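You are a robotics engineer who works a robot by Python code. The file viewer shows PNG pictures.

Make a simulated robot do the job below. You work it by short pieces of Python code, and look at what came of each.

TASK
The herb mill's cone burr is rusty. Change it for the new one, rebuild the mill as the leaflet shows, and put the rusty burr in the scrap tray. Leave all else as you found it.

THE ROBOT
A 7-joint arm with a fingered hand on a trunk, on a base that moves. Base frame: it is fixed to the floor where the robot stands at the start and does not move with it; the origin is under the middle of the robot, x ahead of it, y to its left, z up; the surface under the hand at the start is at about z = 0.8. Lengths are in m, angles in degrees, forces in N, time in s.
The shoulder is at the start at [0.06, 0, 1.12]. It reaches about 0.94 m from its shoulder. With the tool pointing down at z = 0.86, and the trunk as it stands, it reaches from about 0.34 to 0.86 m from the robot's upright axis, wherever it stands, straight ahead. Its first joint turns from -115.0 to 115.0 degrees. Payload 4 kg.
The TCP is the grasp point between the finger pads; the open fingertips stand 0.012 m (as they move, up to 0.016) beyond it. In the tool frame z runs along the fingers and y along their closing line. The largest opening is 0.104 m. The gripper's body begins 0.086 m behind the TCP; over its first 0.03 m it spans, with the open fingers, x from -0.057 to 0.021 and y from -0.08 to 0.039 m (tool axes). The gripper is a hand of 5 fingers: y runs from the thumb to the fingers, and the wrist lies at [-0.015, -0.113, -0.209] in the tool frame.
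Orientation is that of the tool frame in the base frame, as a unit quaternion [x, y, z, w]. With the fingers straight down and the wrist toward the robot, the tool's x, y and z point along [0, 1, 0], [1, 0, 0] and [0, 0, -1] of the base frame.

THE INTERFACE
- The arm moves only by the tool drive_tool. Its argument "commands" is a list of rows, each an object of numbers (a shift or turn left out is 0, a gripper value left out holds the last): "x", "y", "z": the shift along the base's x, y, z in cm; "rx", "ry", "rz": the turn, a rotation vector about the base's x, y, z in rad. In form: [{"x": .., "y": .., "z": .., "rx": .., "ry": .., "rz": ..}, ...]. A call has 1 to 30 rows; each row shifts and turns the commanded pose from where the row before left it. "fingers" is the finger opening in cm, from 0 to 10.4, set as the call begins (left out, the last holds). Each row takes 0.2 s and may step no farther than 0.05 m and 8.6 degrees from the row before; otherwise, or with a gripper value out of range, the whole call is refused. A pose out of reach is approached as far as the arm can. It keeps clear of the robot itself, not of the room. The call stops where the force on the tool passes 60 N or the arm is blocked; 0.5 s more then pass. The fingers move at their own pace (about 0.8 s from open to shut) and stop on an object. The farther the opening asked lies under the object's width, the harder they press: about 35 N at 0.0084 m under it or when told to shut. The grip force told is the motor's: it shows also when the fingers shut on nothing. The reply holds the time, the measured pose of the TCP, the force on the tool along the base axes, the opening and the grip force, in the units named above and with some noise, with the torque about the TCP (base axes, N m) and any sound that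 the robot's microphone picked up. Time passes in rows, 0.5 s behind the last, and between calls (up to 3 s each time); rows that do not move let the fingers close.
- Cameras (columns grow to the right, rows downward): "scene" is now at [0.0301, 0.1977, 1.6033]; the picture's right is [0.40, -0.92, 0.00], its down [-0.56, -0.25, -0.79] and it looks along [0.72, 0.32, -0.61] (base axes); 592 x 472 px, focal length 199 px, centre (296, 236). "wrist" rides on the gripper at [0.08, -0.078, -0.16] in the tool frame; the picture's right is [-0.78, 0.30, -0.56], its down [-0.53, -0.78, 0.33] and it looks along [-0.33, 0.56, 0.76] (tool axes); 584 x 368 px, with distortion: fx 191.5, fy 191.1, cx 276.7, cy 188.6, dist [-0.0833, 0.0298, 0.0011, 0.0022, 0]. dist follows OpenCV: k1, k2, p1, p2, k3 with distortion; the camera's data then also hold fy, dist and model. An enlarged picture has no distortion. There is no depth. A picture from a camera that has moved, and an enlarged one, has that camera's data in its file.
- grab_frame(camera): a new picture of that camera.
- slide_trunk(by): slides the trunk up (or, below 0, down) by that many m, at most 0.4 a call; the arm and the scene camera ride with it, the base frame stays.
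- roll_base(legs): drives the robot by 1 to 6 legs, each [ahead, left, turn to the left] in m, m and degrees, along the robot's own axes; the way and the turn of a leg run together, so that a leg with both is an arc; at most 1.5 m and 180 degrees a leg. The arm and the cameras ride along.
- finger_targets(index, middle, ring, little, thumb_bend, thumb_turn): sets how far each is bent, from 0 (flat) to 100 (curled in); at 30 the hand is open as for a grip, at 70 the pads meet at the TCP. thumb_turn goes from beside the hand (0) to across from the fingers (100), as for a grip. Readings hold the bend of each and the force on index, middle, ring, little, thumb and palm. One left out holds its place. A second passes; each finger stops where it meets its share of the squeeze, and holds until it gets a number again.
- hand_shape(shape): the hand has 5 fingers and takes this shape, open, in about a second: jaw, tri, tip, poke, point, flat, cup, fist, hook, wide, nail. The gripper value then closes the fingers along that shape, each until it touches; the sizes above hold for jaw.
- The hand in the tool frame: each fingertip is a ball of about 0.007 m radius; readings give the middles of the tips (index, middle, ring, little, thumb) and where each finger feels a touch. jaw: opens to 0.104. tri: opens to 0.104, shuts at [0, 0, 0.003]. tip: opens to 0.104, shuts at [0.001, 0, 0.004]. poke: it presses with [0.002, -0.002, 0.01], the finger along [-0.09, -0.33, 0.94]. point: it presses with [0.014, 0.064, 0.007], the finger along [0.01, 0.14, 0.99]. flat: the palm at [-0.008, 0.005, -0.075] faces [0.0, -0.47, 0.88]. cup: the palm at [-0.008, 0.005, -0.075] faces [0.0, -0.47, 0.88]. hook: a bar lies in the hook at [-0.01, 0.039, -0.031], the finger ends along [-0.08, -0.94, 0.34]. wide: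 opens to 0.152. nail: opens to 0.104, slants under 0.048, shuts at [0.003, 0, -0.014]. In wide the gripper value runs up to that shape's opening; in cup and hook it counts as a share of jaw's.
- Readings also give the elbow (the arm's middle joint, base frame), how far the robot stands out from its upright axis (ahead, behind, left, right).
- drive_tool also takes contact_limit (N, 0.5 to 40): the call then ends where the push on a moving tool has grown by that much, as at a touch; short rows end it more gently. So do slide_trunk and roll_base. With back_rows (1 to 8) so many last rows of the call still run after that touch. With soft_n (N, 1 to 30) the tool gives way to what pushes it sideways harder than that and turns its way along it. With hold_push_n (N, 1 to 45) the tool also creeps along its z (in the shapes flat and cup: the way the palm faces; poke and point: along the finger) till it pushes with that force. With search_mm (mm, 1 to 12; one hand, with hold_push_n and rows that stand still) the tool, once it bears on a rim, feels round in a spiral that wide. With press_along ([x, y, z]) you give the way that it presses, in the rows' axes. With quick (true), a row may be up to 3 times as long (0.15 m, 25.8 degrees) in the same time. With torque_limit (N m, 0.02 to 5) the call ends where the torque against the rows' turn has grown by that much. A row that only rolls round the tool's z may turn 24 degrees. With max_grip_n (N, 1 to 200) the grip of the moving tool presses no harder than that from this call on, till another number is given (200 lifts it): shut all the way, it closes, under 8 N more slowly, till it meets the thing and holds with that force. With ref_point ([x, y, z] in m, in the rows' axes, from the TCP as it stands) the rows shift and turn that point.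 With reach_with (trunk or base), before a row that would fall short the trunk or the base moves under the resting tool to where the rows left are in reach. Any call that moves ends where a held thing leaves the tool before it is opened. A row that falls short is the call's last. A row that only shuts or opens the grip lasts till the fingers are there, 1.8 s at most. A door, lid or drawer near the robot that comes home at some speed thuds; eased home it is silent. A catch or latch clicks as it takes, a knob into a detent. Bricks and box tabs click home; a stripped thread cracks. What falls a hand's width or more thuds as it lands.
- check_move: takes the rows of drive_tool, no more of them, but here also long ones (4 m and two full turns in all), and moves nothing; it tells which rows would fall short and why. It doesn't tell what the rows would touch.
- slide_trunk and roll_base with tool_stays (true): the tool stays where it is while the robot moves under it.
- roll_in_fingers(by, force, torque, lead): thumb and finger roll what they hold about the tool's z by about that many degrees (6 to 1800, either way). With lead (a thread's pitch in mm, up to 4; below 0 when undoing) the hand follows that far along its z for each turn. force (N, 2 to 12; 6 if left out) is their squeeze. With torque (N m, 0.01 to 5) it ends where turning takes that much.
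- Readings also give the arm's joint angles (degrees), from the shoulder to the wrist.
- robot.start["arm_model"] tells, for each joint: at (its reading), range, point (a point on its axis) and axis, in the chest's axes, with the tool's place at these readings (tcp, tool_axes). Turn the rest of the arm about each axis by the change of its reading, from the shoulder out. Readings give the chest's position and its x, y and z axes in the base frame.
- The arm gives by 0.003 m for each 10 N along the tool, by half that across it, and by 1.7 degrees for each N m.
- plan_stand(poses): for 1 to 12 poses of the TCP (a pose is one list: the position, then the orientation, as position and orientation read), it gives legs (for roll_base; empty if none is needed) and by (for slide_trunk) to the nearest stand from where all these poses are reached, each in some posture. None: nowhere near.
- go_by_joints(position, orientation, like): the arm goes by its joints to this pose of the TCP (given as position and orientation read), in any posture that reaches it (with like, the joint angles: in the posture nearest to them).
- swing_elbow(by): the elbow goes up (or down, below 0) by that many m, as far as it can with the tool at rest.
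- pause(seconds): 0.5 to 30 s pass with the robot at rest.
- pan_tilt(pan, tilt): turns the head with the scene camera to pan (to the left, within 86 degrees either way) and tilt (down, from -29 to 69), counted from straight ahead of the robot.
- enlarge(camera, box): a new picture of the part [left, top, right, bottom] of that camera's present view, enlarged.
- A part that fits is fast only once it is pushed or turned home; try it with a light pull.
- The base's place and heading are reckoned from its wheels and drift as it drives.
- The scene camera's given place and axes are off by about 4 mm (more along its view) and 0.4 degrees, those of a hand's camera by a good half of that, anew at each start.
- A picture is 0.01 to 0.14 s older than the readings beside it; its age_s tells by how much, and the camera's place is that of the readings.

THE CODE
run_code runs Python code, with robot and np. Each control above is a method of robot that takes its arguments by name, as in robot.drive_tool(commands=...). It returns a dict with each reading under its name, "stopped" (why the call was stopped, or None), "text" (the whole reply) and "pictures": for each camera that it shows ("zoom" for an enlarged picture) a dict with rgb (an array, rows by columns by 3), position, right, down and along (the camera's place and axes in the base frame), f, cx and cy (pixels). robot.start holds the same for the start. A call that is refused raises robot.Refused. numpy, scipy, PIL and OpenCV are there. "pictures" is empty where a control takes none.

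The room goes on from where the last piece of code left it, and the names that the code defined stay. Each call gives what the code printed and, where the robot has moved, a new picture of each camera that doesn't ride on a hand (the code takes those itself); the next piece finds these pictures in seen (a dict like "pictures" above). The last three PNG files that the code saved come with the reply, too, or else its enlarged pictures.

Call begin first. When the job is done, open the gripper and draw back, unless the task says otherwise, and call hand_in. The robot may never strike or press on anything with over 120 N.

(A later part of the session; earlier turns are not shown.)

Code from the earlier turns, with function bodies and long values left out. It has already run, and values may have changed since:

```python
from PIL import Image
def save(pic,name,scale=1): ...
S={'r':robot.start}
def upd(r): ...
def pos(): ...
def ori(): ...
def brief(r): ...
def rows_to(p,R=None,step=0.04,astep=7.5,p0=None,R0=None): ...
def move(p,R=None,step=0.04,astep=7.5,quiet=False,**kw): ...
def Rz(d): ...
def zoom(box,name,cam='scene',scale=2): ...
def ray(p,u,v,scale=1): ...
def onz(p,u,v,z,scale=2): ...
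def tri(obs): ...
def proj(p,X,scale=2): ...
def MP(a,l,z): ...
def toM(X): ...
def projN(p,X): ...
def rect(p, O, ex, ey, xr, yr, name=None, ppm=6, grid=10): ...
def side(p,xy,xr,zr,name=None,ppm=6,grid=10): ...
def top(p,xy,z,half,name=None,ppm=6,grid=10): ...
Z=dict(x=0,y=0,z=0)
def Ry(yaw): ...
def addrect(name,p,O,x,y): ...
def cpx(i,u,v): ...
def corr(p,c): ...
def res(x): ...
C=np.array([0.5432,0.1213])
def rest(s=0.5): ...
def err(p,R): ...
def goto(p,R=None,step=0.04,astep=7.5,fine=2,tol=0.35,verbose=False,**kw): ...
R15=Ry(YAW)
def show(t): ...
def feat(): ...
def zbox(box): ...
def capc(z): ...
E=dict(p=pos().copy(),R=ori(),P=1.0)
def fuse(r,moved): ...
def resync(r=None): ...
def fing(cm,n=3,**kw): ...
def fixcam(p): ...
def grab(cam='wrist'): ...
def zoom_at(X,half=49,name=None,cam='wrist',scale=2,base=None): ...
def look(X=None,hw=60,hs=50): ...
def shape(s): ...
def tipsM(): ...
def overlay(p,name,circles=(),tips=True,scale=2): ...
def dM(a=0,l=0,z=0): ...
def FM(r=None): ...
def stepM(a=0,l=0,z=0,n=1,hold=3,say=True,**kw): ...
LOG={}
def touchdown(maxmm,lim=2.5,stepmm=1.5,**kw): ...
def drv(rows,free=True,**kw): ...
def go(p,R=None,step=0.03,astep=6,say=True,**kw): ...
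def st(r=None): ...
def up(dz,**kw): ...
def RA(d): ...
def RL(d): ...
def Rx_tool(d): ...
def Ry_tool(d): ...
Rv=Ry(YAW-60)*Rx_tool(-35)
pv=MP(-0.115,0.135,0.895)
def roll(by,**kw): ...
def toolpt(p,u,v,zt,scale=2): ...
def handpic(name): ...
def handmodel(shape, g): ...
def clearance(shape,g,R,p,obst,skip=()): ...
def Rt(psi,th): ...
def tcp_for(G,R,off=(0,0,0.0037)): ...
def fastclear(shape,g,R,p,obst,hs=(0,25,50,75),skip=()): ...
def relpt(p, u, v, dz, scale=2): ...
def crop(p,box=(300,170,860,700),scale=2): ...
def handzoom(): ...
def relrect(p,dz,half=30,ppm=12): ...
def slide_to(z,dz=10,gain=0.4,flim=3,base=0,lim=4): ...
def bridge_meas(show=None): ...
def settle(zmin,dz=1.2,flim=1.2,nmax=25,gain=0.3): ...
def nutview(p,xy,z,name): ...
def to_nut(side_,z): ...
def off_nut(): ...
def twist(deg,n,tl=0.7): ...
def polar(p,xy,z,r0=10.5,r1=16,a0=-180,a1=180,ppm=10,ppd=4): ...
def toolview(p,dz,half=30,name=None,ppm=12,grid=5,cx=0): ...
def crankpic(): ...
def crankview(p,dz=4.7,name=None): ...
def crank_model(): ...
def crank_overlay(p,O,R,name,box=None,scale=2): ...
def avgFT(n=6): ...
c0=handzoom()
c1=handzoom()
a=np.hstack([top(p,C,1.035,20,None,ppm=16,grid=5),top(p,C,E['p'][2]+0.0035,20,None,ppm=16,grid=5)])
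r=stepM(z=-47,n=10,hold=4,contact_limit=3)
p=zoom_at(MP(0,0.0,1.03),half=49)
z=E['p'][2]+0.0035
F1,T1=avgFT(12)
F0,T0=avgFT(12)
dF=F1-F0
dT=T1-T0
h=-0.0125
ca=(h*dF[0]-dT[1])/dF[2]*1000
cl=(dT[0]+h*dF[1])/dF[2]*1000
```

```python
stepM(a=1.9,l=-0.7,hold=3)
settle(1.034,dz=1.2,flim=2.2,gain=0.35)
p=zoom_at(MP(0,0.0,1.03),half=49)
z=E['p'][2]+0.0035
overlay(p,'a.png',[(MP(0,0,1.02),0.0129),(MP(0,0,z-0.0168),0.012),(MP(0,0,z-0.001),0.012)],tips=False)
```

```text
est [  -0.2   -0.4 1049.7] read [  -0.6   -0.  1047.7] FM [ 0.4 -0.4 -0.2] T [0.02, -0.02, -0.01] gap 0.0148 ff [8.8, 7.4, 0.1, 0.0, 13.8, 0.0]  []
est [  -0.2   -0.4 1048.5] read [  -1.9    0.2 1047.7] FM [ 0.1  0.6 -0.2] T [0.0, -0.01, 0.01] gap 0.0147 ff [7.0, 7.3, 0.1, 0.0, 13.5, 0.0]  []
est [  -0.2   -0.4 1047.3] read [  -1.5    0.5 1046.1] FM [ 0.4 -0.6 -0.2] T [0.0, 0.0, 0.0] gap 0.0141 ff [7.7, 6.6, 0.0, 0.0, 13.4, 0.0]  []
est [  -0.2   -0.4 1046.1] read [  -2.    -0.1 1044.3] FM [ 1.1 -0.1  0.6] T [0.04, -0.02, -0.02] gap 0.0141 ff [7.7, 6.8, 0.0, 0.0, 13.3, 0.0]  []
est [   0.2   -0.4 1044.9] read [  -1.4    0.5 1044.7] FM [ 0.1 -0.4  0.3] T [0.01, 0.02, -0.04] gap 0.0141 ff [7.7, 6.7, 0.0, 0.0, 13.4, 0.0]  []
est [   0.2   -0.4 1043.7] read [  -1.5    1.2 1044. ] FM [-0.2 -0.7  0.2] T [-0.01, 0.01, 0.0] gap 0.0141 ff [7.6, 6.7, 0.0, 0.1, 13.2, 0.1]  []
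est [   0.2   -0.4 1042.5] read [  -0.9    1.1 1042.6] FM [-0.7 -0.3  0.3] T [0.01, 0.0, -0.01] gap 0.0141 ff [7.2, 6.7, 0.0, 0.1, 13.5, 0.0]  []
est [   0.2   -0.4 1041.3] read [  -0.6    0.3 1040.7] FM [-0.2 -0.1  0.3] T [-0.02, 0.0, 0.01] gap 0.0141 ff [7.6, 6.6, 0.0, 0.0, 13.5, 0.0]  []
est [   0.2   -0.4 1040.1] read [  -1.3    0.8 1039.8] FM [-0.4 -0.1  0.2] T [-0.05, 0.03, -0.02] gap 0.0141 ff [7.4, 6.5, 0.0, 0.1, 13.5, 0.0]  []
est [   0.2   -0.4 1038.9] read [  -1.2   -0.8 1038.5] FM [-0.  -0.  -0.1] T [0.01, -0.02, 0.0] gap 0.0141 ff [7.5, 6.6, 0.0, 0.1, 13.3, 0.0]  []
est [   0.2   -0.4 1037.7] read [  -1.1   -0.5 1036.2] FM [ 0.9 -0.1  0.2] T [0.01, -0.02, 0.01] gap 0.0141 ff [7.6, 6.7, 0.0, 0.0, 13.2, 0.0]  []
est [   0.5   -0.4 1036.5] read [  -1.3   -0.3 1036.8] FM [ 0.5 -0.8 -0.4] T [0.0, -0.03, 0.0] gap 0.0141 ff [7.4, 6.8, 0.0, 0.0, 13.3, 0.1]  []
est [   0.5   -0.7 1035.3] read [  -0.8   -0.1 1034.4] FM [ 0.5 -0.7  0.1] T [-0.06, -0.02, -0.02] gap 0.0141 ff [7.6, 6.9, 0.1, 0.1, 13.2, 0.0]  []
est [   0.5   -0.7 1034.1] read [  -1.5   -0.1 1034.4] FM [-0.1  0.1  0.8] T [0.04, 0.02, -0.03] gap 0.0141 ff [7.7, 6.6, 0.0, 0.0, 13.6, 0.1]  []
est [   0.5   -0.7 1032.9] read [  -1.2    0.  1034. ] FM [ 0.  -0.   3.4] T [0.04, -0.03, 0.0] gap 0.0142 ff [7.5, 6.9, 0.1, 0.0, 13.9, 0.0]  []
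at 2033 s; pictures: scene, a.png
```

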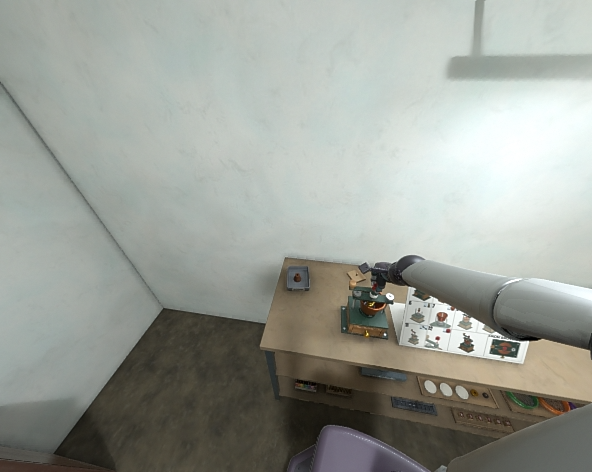

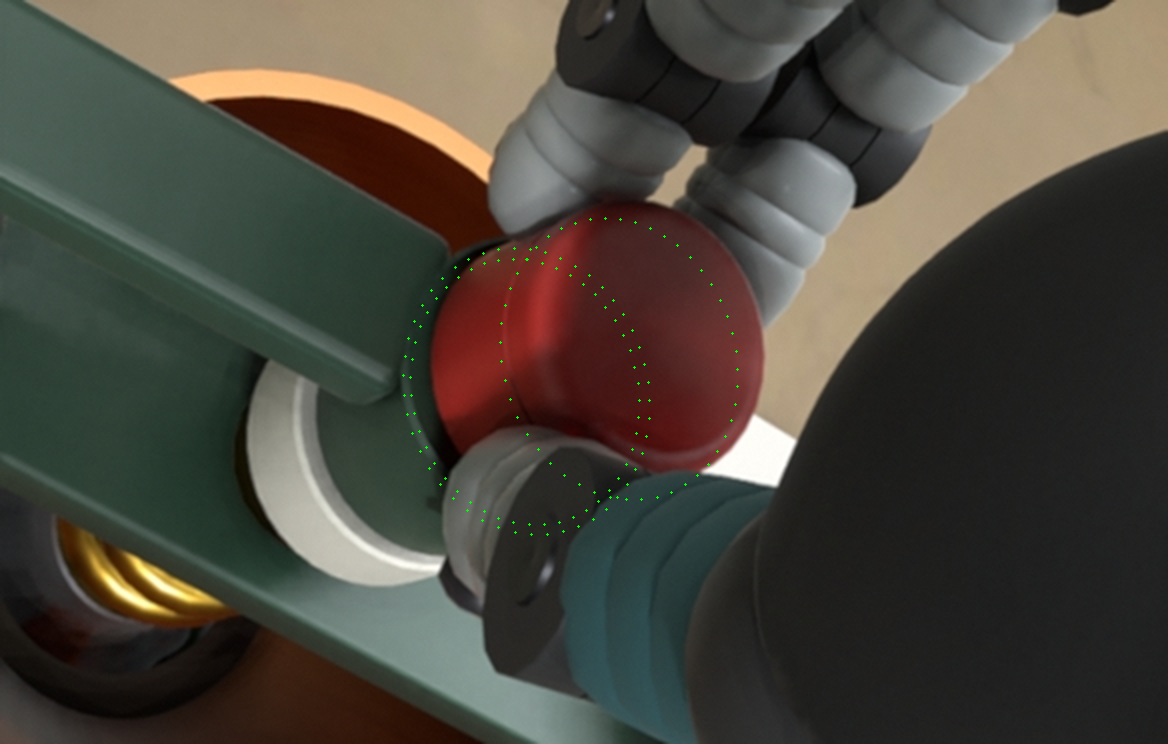

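```python
for i in range(10):
    r=drv([dM(z=-0.7)]+[Z]*3,free=False); st(r)
    if FM()[2]>14 or 'click' in r['text']: break
p=zoom_at(MP(0,0.0,1.03),half=49)
overlay(p,'a.png',[(MP(0,0,1.02),0.0129),(MP(0,0,1.0227),0.012),(MP(0,0,1.0385),0.012)],tips=False)
```

```text
est [   0.5   -0.7 1032.2] read [  -1.4    0.2 1034. ] FM [ 0.3 -0.3  4.2] T [0.01, 0.0, -0.01] gap 0.0143 gf 13.8 ff [7.6, 7.4, 0.1, 0.0, 13.6, 0.0] 
est [   0.5   -0.7 1031.5] read [   0.3    0.8 1033.5] FM [-0.5 -0.6  5.6] T [0.02, -0.06, 0.03] gap 0.0146 gf 13.8 ff [7.4, 8.3, 0.0, 0.0, 15.0, 0.1] 
est [   0.5   -0.7 1030.8] read [   0.1    0.8 1033.5] FM [ 0.1 -0.7  6.4] T [0.0, -0.02, -0.01] gap 0.0146 gf 14.4 ff [7.6, 8.8, 0.1, 0.0, 15.0, 0.0] 
est [   0.5   -0.7 1030.1] read [   0.     0.8 1033.3] FM [-0.2 -0.8  8.2] T [0.0, -0.07, -0.01] gap 0.0145 gf 14.3 ff [7.9, 8.9, 0.1, 0.0, 15.0, 0.0] 
  (estimate off by [-0.9  1.4  3.9] )
est [   0.5   -0.7 1029.4] read [   0.     0.9 1033.3] FM [ 0.2 -0.7  8.1] T [-0.02, -0.05, -0.04] gap 0.0145 gf 13.8 ff [7.8, 8.9, 0.0, 0.0, 14.9, 0.1] 
est [   0.5   -0.7 1028.7] read [  -0.1   -0.4 1032.3] FM [-1.7 -0.7 10.5] T [0.01, -0.03, 0.01] gap 0.0146 gf 14.2 ff [7.4, 8.2, 0.1, 0.1, 15.7, 0.0] ['heard: snap']
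  (estimate off by [-0.7  0.1  4. ] )
est [   0.5   -0.7 1028. ] read [  -0.1   -0.4 1032. ] FM [-1.3 -0.9 12.6] T [0.01, -0.04, -0.03] gap 0.0152 gf 14.1 ff [7.4, 8.5, 0.0, 0.0, 15.9, 0.0] 
  (estimate off by [-0.7  0.1  4.7] )
est [   0.5   -0.7 1027.3] read [  -0.1   -0.4 1032. ] FM [-1.5 -0.8 13.1] T [-0.01, -0.03, -0.02] gap 0.0152 gf 13.7 ff [7.6, 8.5, 0.0, 0.0, 16.0, 0.0] 
  (estimate off by [0.9 1.2 5.1] )
est [   0.5   -0.7 1026.6] read [   1.7    0.3 1031.7] FM [-1.3 -0.3 14.8] T [-0.01, -0.02, -0.05] gap 0.0161 gf 14.4 ff [7.4, 8.8, 0.0, 0.0, 16.4, 0.0]
at 2041 s; pictures: scene, a.png
```

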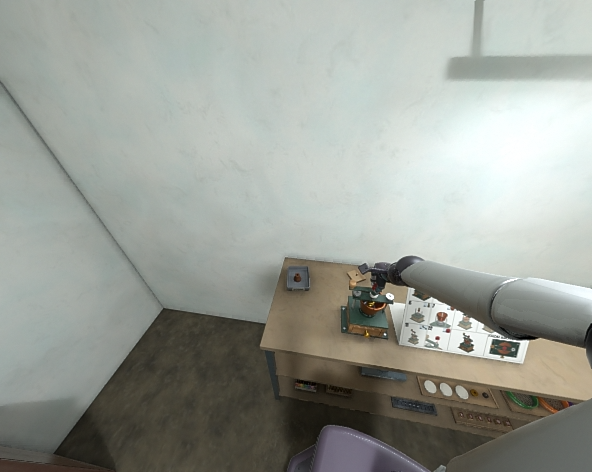

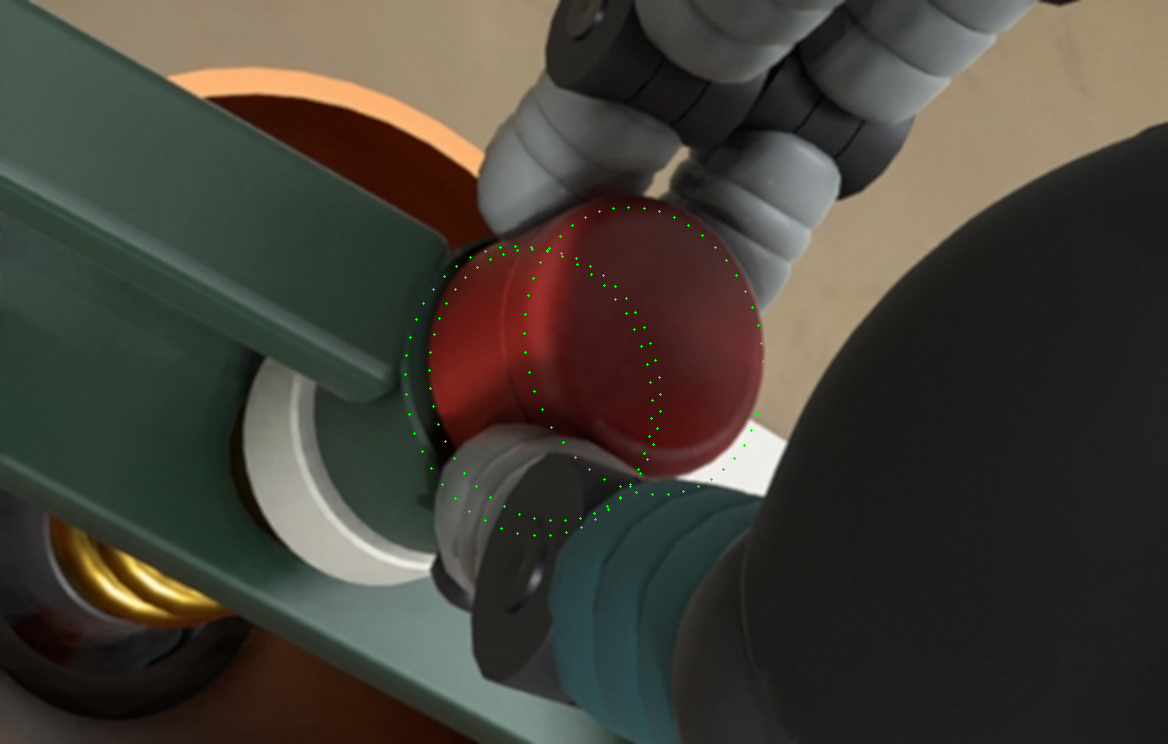

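```python
r=drv([dM(z=1.0)]*4+[Z]*3,free=False); st(r)
for i in range(16):
    r=drv([dM(z=0.5)]+[Z]*4,free=False); st(r)
    if FM()[2]<-1.6: break
pulled=FM()[2]
r=drv([dM(z=-1.0)]+[Z]*3,free=False); st(r)
print('pull',pulled)
```

```text
est [   0.5   -0.7 1030.6] read [  -0.9    0.8 1032.6] FM [-0.6  0.8  7. ] T [-0.01, -0.05, -0.02] gap 0.0159 gf 13.6 ff [7.9, 8.2, 0.0, 0.0, 15.1, 0.0] 
est [   0.5   -0.7 1031.1] read [  -1.2    0.7 1032.9] FM [0.8 1.7 4.9] T [0.02, -0.04, 0.0] gap 0.0158 gf 13.7 ff [8.0, 8.2, 0.0, 0.0, 14.5, 0.0] 
est [   0.5   -0.7 1031.6] read [  -1.2    0.7 1032.9] FM [0.6 1.8 4.2] T [0.02, -0.06, 0.03] gap 0.0158 gf 13.9 ff [8.0, 8.3, 0.0, 0.1, 14.4, 0.1] 
est [   0.5   -0.7 1032.1] read [  -1.2    0.8 1032.9] FM [1.2 0.4 3.7] T [0.01, -0.05, 0.0] gap 0.0159 gf 13.9 ff [7.8, 8.7, 0.1, 0.1, 14.0, 0.0] 
est [   0.5   -0.7 1032.6] read [  -1.1    0.7 1033. ] FM [-0.2  1.6  2.5] T [0.01, -0.05, -0.01] gap 0.0159 gf 13.9 ff [7.8, 7.9, 0.0, 0.0, 14.8, 0.0] 
est [   0.5   -0.7 1033.1] read [  -1.1    0.6 1033. ] FM [-0.4  2.1  2.9] T [0.01, -0.04, -0.02] gap 0.0159 gf 14.1 ff [7.8, 7.9, 0.0, 0.0, 14.7, 0.0] 
est [   0.5   -0.7 1033.6] read [  -1.1    0.6 1033. ] FM [-0.3  1.8  2.4] T [0.02, -0.06, -0.01] gap 0.0156 gf 14.5 ff [7.8, 7.7, 0.0, 0.0, 14.3, 0.0] 
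est [   0.5   -0.7 1034.1] read [  -1.1   -1.  1033.3] FM [1.3 2.5 0.8] T [0.06, -0.03, 0.05] gap 0.0151 gf 13.8 ff [8.5, 8.0, 0.0, 0.0, 13.7, 0.1] 
est [   0.5   -0.7 1034.6] read [  -1.    -0.9 1033.6] FM [ 1.   1.6 -2.1] T [0.03, -0.03, 0.05] gap 0.015 gf 14.8 ff [7.8, 7.7, 0.0, 0.0, 13.5, 0.0] 
est [   0.5   -0.7 1033.6] read [  -0.9   -1.  1033.3] FM [-0.3  2.2 -0.2] T [0.01, -0.04, -0.01] gap 0.015 gf 13.7 ff [7.4, 7.4, 0.1, 0.0, 14.2, 0.0] 
pull -2.06
at 2052 s; pictures: scene
```

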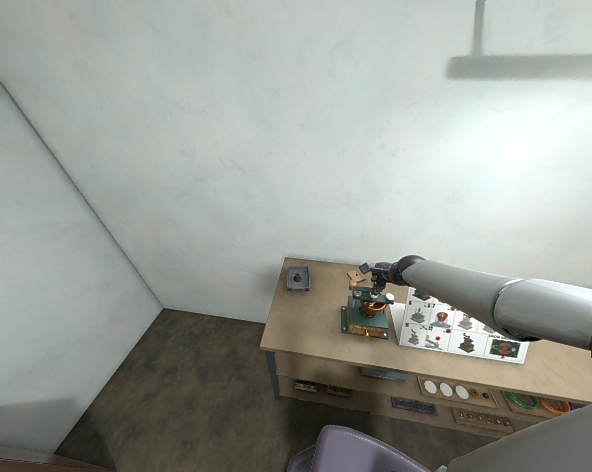

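```python
stepM(z=-0.5,hold=2)
fing(4.4,n=6); st()
r=go(E['p']+[0,0,0.03],step=0.005,contact_limit=3)
r=go(np.r_[E['p'][:2],1.12],step=0.01,contact_limit=3); rest()
p=zoom_at(MP(0,0.01,0.98),half=90,name='a.png')
go(MP(-0.115,0.135,1.12),Rv); go(pv,step=0.02); rest()
p=zoom_at(MP(0,0.01,0.985),half=95)
LOG['side_end']=p
side(p,C,(-80,80),(870,1065),'s1.png',ppm=6,grid=10)
w=grab('wrist'); save(w,'w.png',2)
```

```text
est [   0.5   -0.7 1033.1] read [  -0.9   -0.9 1033.2] FM [-0.6  1.9  1.4] T [0.02, -0.03, 0.03] gap 0.015 ff [7.2, 7.5, 0.1, 0.1, 14.1, 0.0]  []
est [   0.5   -0.7 1033.1] read [  -1.    -0.2 1032.8] FM [-0.   0.1  0.4] T [-0.01, 0.01, -0.02] gap 0.0442 gf 0.0 ff [0.0, 0.0, 0.0, 0.0, 0.1, 0.1] 
est [  -0.1   -0.3 1062.4] read [  -0.9    0.2 1061.6] FM [-0.4  0.4 -0.7] T [0.0, 0.0, 0.03] gap 0.0442 gf 0.1 ff [0.0, 0.1, 0.0, 0.1, 0.1, 0.0] 
est [  -0.4   -0.6 1119.5] read [  -1.    -1.4 1118.5] FM [-0.1 -0.1  0.8] T [0.02, 0.01, -0.01] gap 0.0442 gf 0.0 ff [0.0, 0.0, 0.0, 0.0, 0.0, 0.0] 
est [-115.2  135.2 1120.1] read [-115.5  135.7 1120.4] FM [-0.3  0.2  0.2] T [-0.02, 0.0, 0.0] gap 0.0441 gf 0.0 ff [0.1, 0.1, 0.0, 0.0, 0.1, 0.0] 
est [-115.3  134.7  895. ] read [-115.9  133.9  895.1] FM [-0.2  0.2  0. ] T [-0.03, -0.01, 0.0] gap 0.0441 gf 0.0 ff [0.0, 0.1, 0.0, 0.1, 0.0, 0.0]
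at 2068 s; pictures: scene, a.png, s1.png, w.png
```

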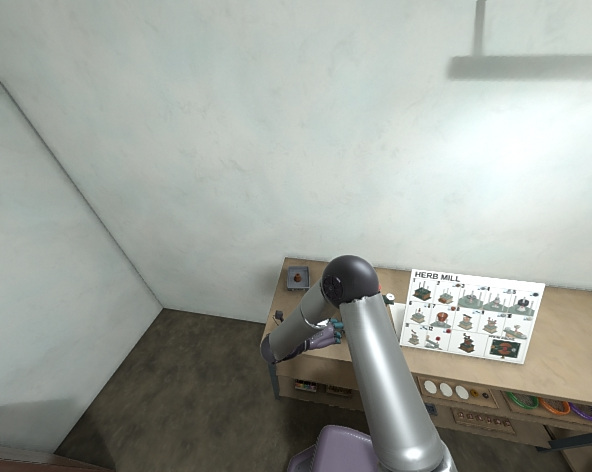

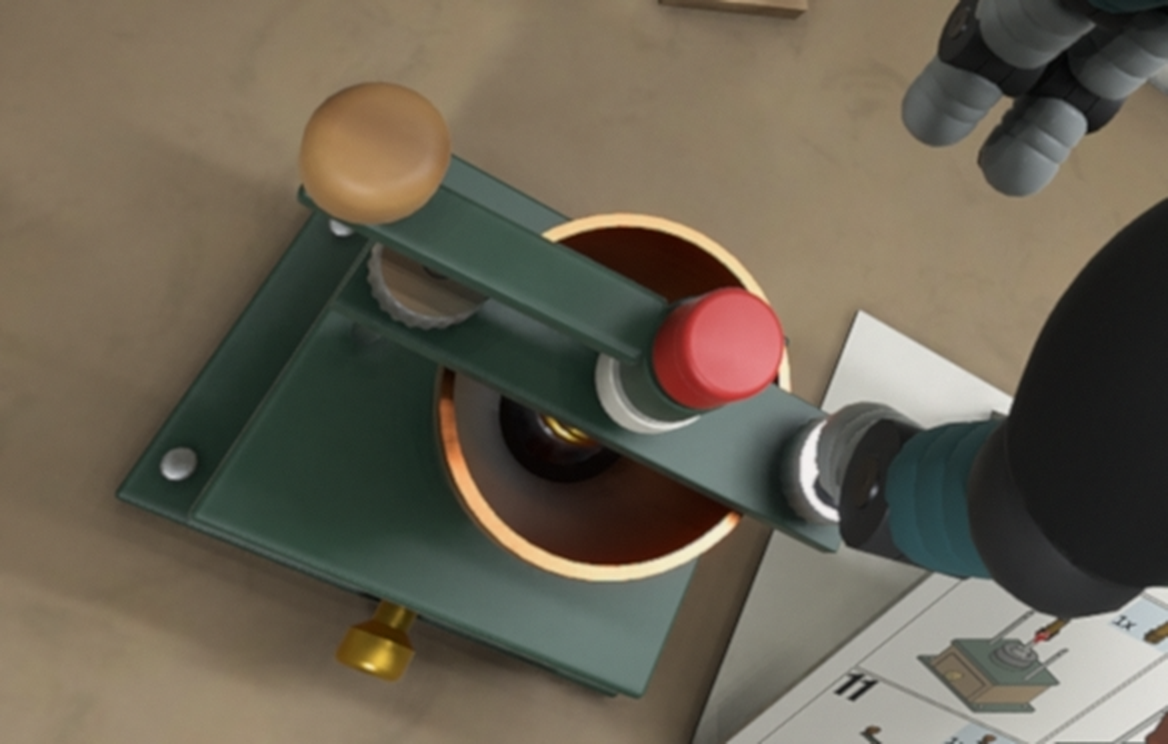

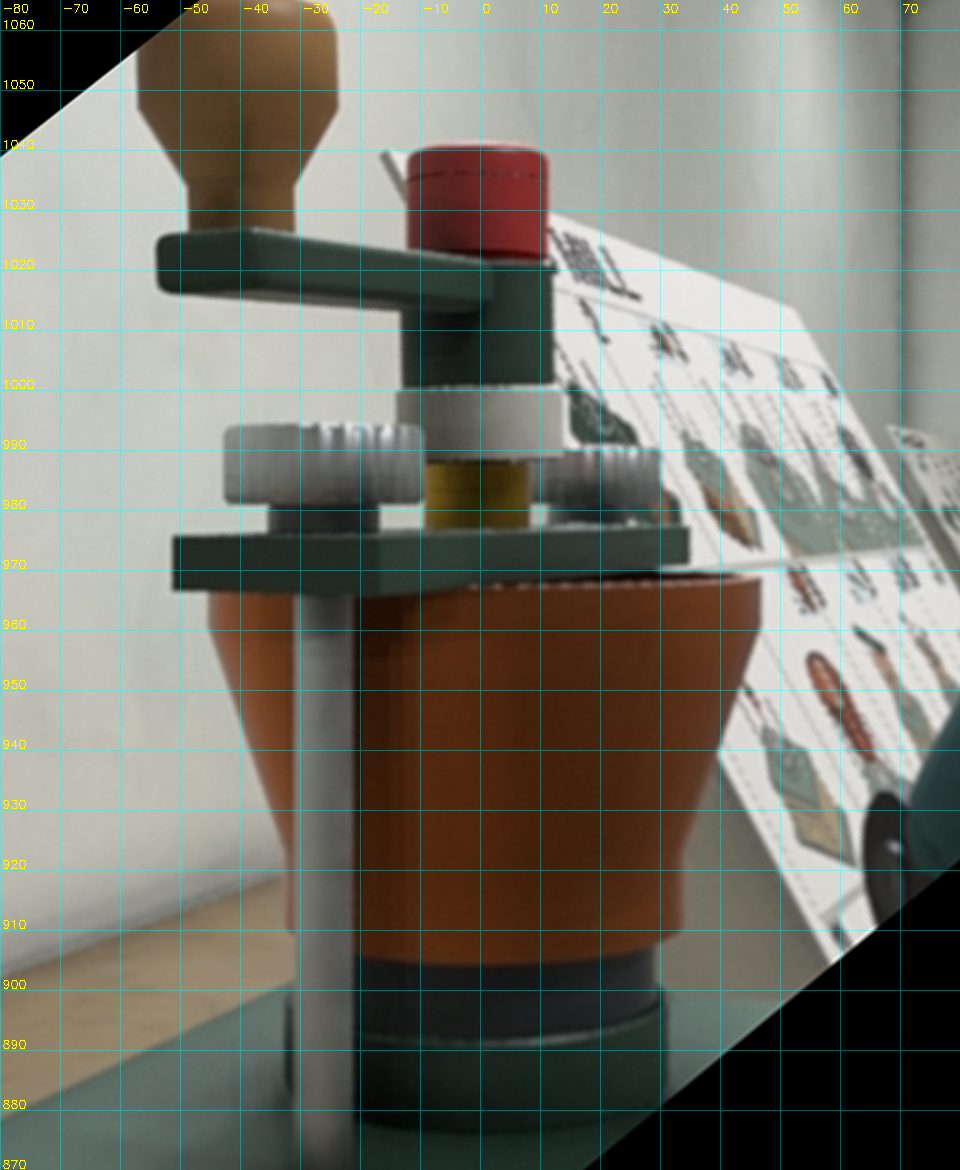

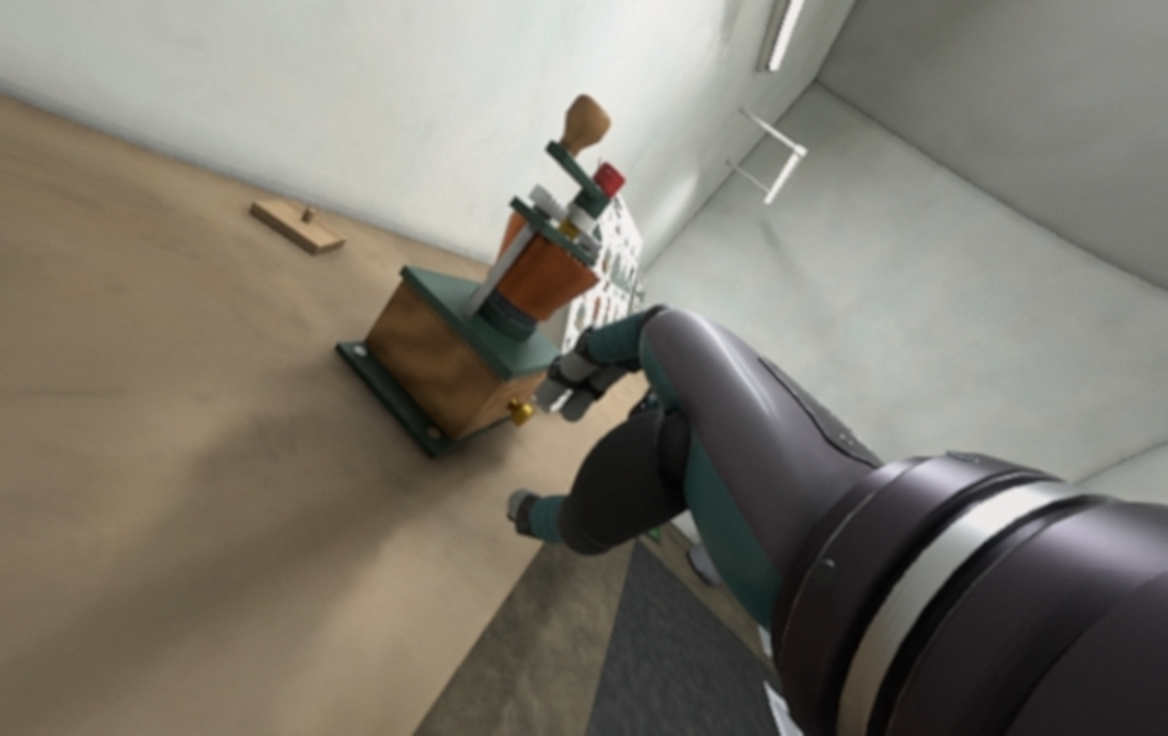

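```python
go(MP(-0.115,0.135,1.13),step=0.02)
go(MP(-0.13,-0.04,1.20),R15,step=0.02)
shape('jaw'); fing(10.4); rest(); st(); print(S['r']['elbow'])
s=grab('scene')
s0=robot.start['pictures']['scene']
A=np.vstack([s0['rgb'][240:380,250:560],s['rgb'][240:380,250:560]])
Image.fromarray(A).resize((1240,1120),Image.LANCZOS).save('cmp.png')
z=zoom_at(MP(0.05,0.14,0.88),half=68,cam='scene',name='c.png')
z=zoom_at(MP(0.179,0.304,0.82),half=25,cam='scene',name='tray.png')
```

```text
est [-115.1  134.9 1129.5] read [-115.3  134.6 1128.2] FM [0.2 0.1 0.3] T [-0.03, 0.0, -0.03] gap 0.0441 gf 0.1 ff [0.0, 0.0, 0.0, 0.1, 0.0, 0.1] 
  (estimate off by [ -8.9  50.6 -19.6] )
est [-125.4   11.2 1180.4] read [-125.4   11.2 1180.4] FM [ 0.3 -0.1 -0.3] T [0.03, -0.01, 0.01] gap 0.0441 gf 0.1 ff [0.1, 0.1, 0.1, 0.1, 0.0, 0.0] ["out of reach, approached as far as the arm can: row 9 (row 9: the arm would meet the robot's body; short by 0."]
est [-125.4   11.2 1180.4] read [-126.2   10.1 1180.1] FM [-0.1  0.5 -0.2] T [0.01, 0.01, 0.0] gap 0.0939 gf 0.0 ff [0.0, 0.1, 0.0, 0.1, 0.0, 0.1] 
[-0.0397, -0.0566, 1.4483]
at 2077 s; pictures: scene, cmp.png, c.png, tray.png
```

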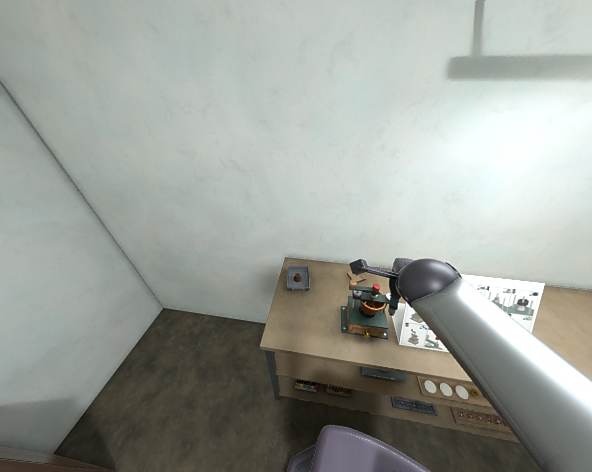

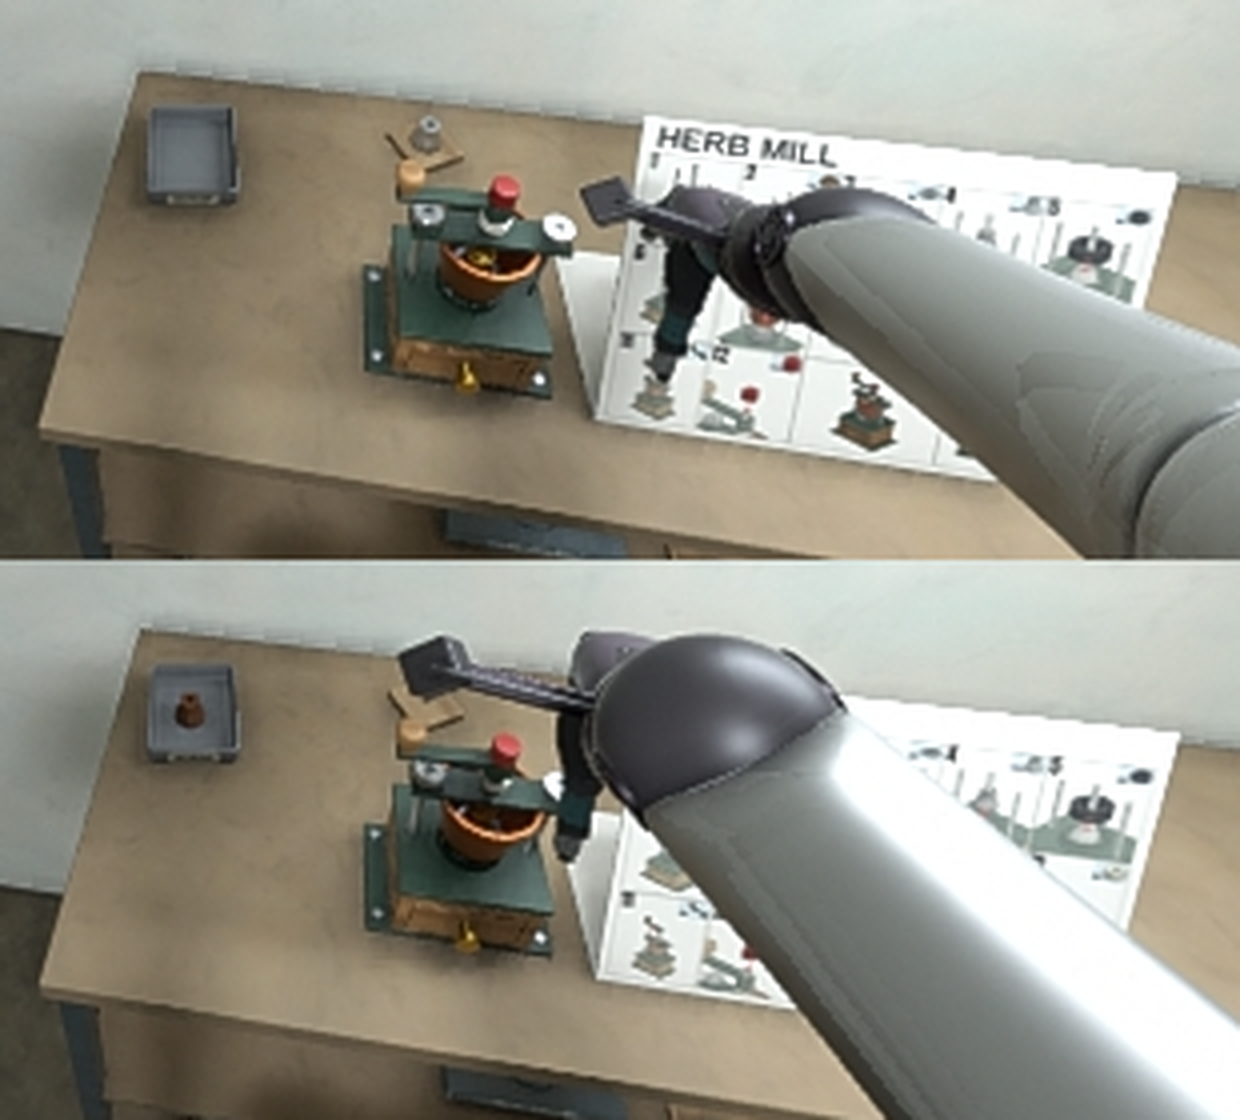

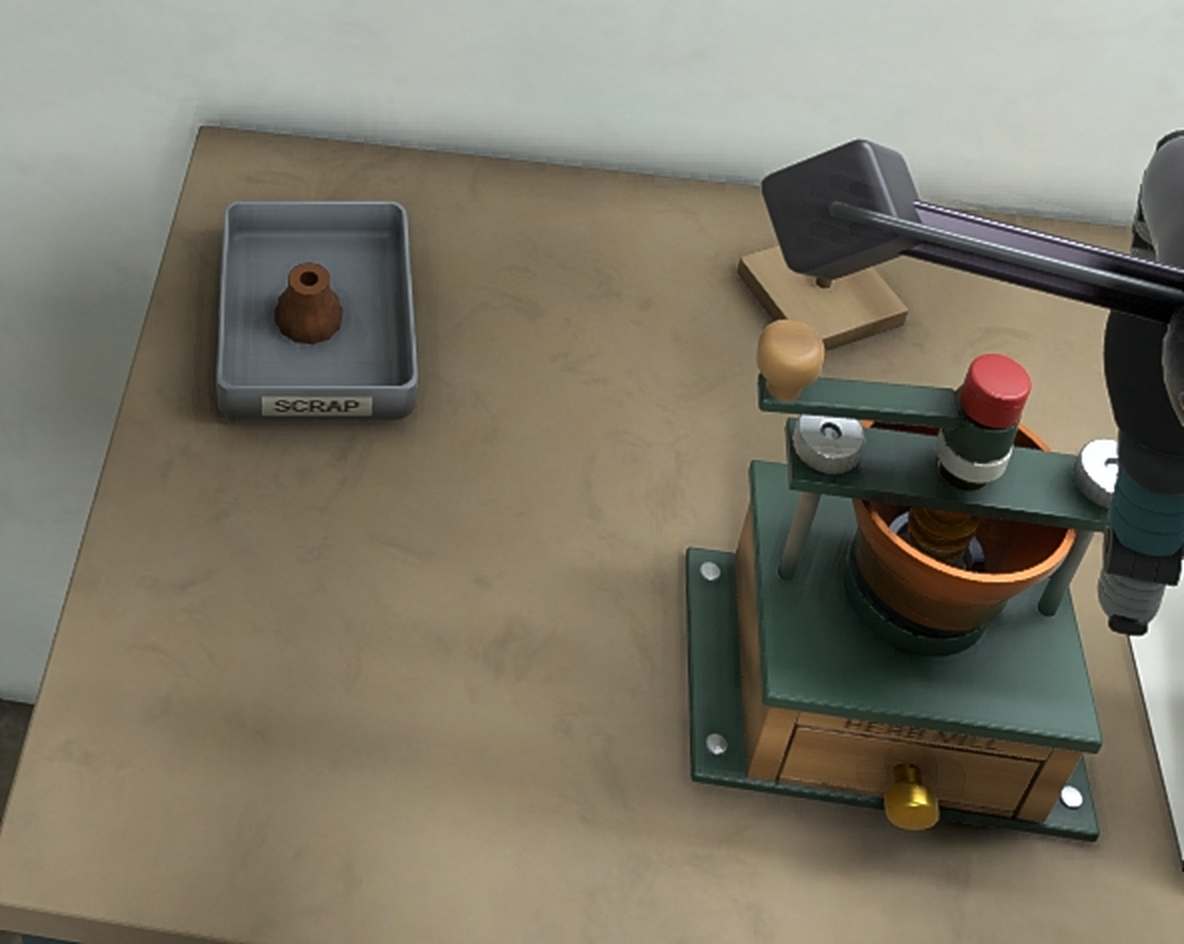

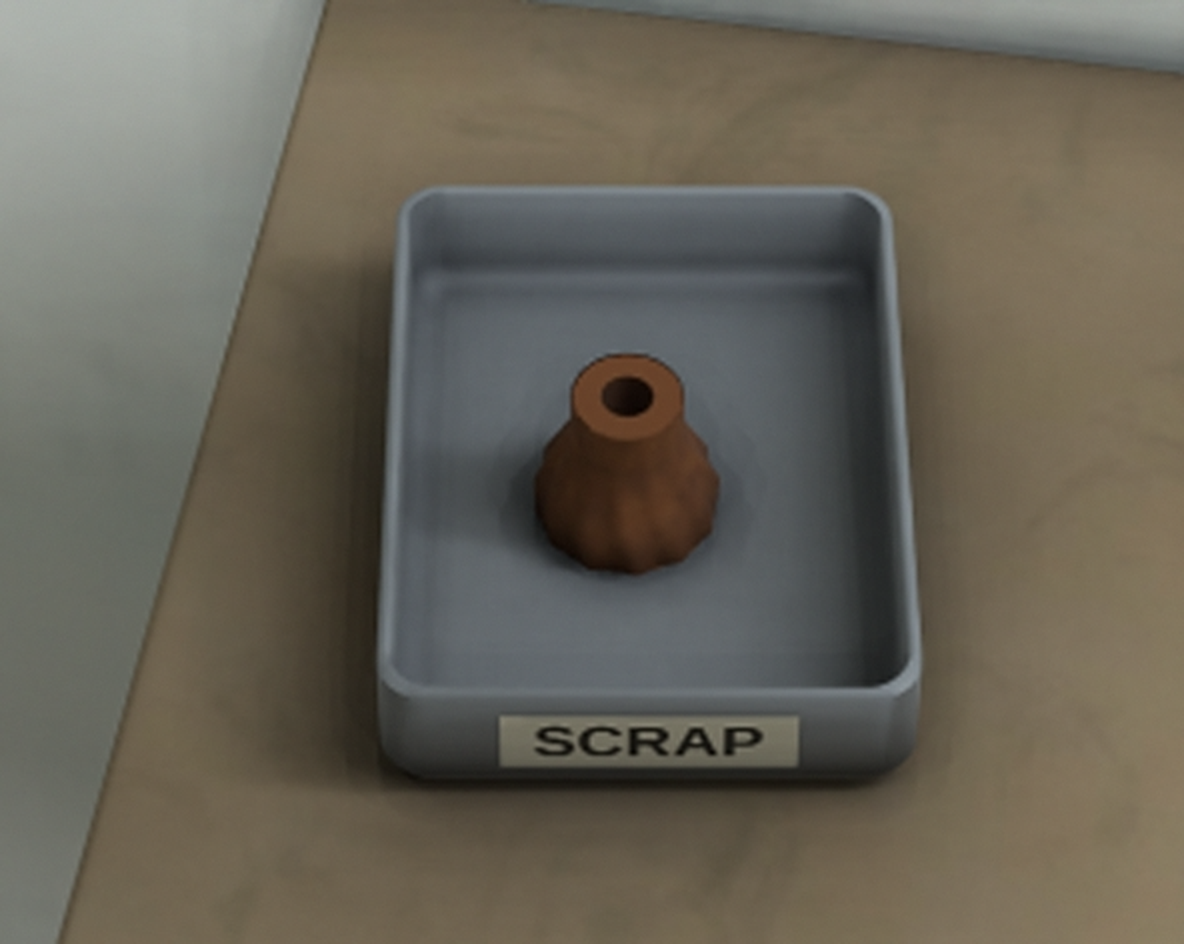

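Request:
hand_in()

```text
Handed in.
```

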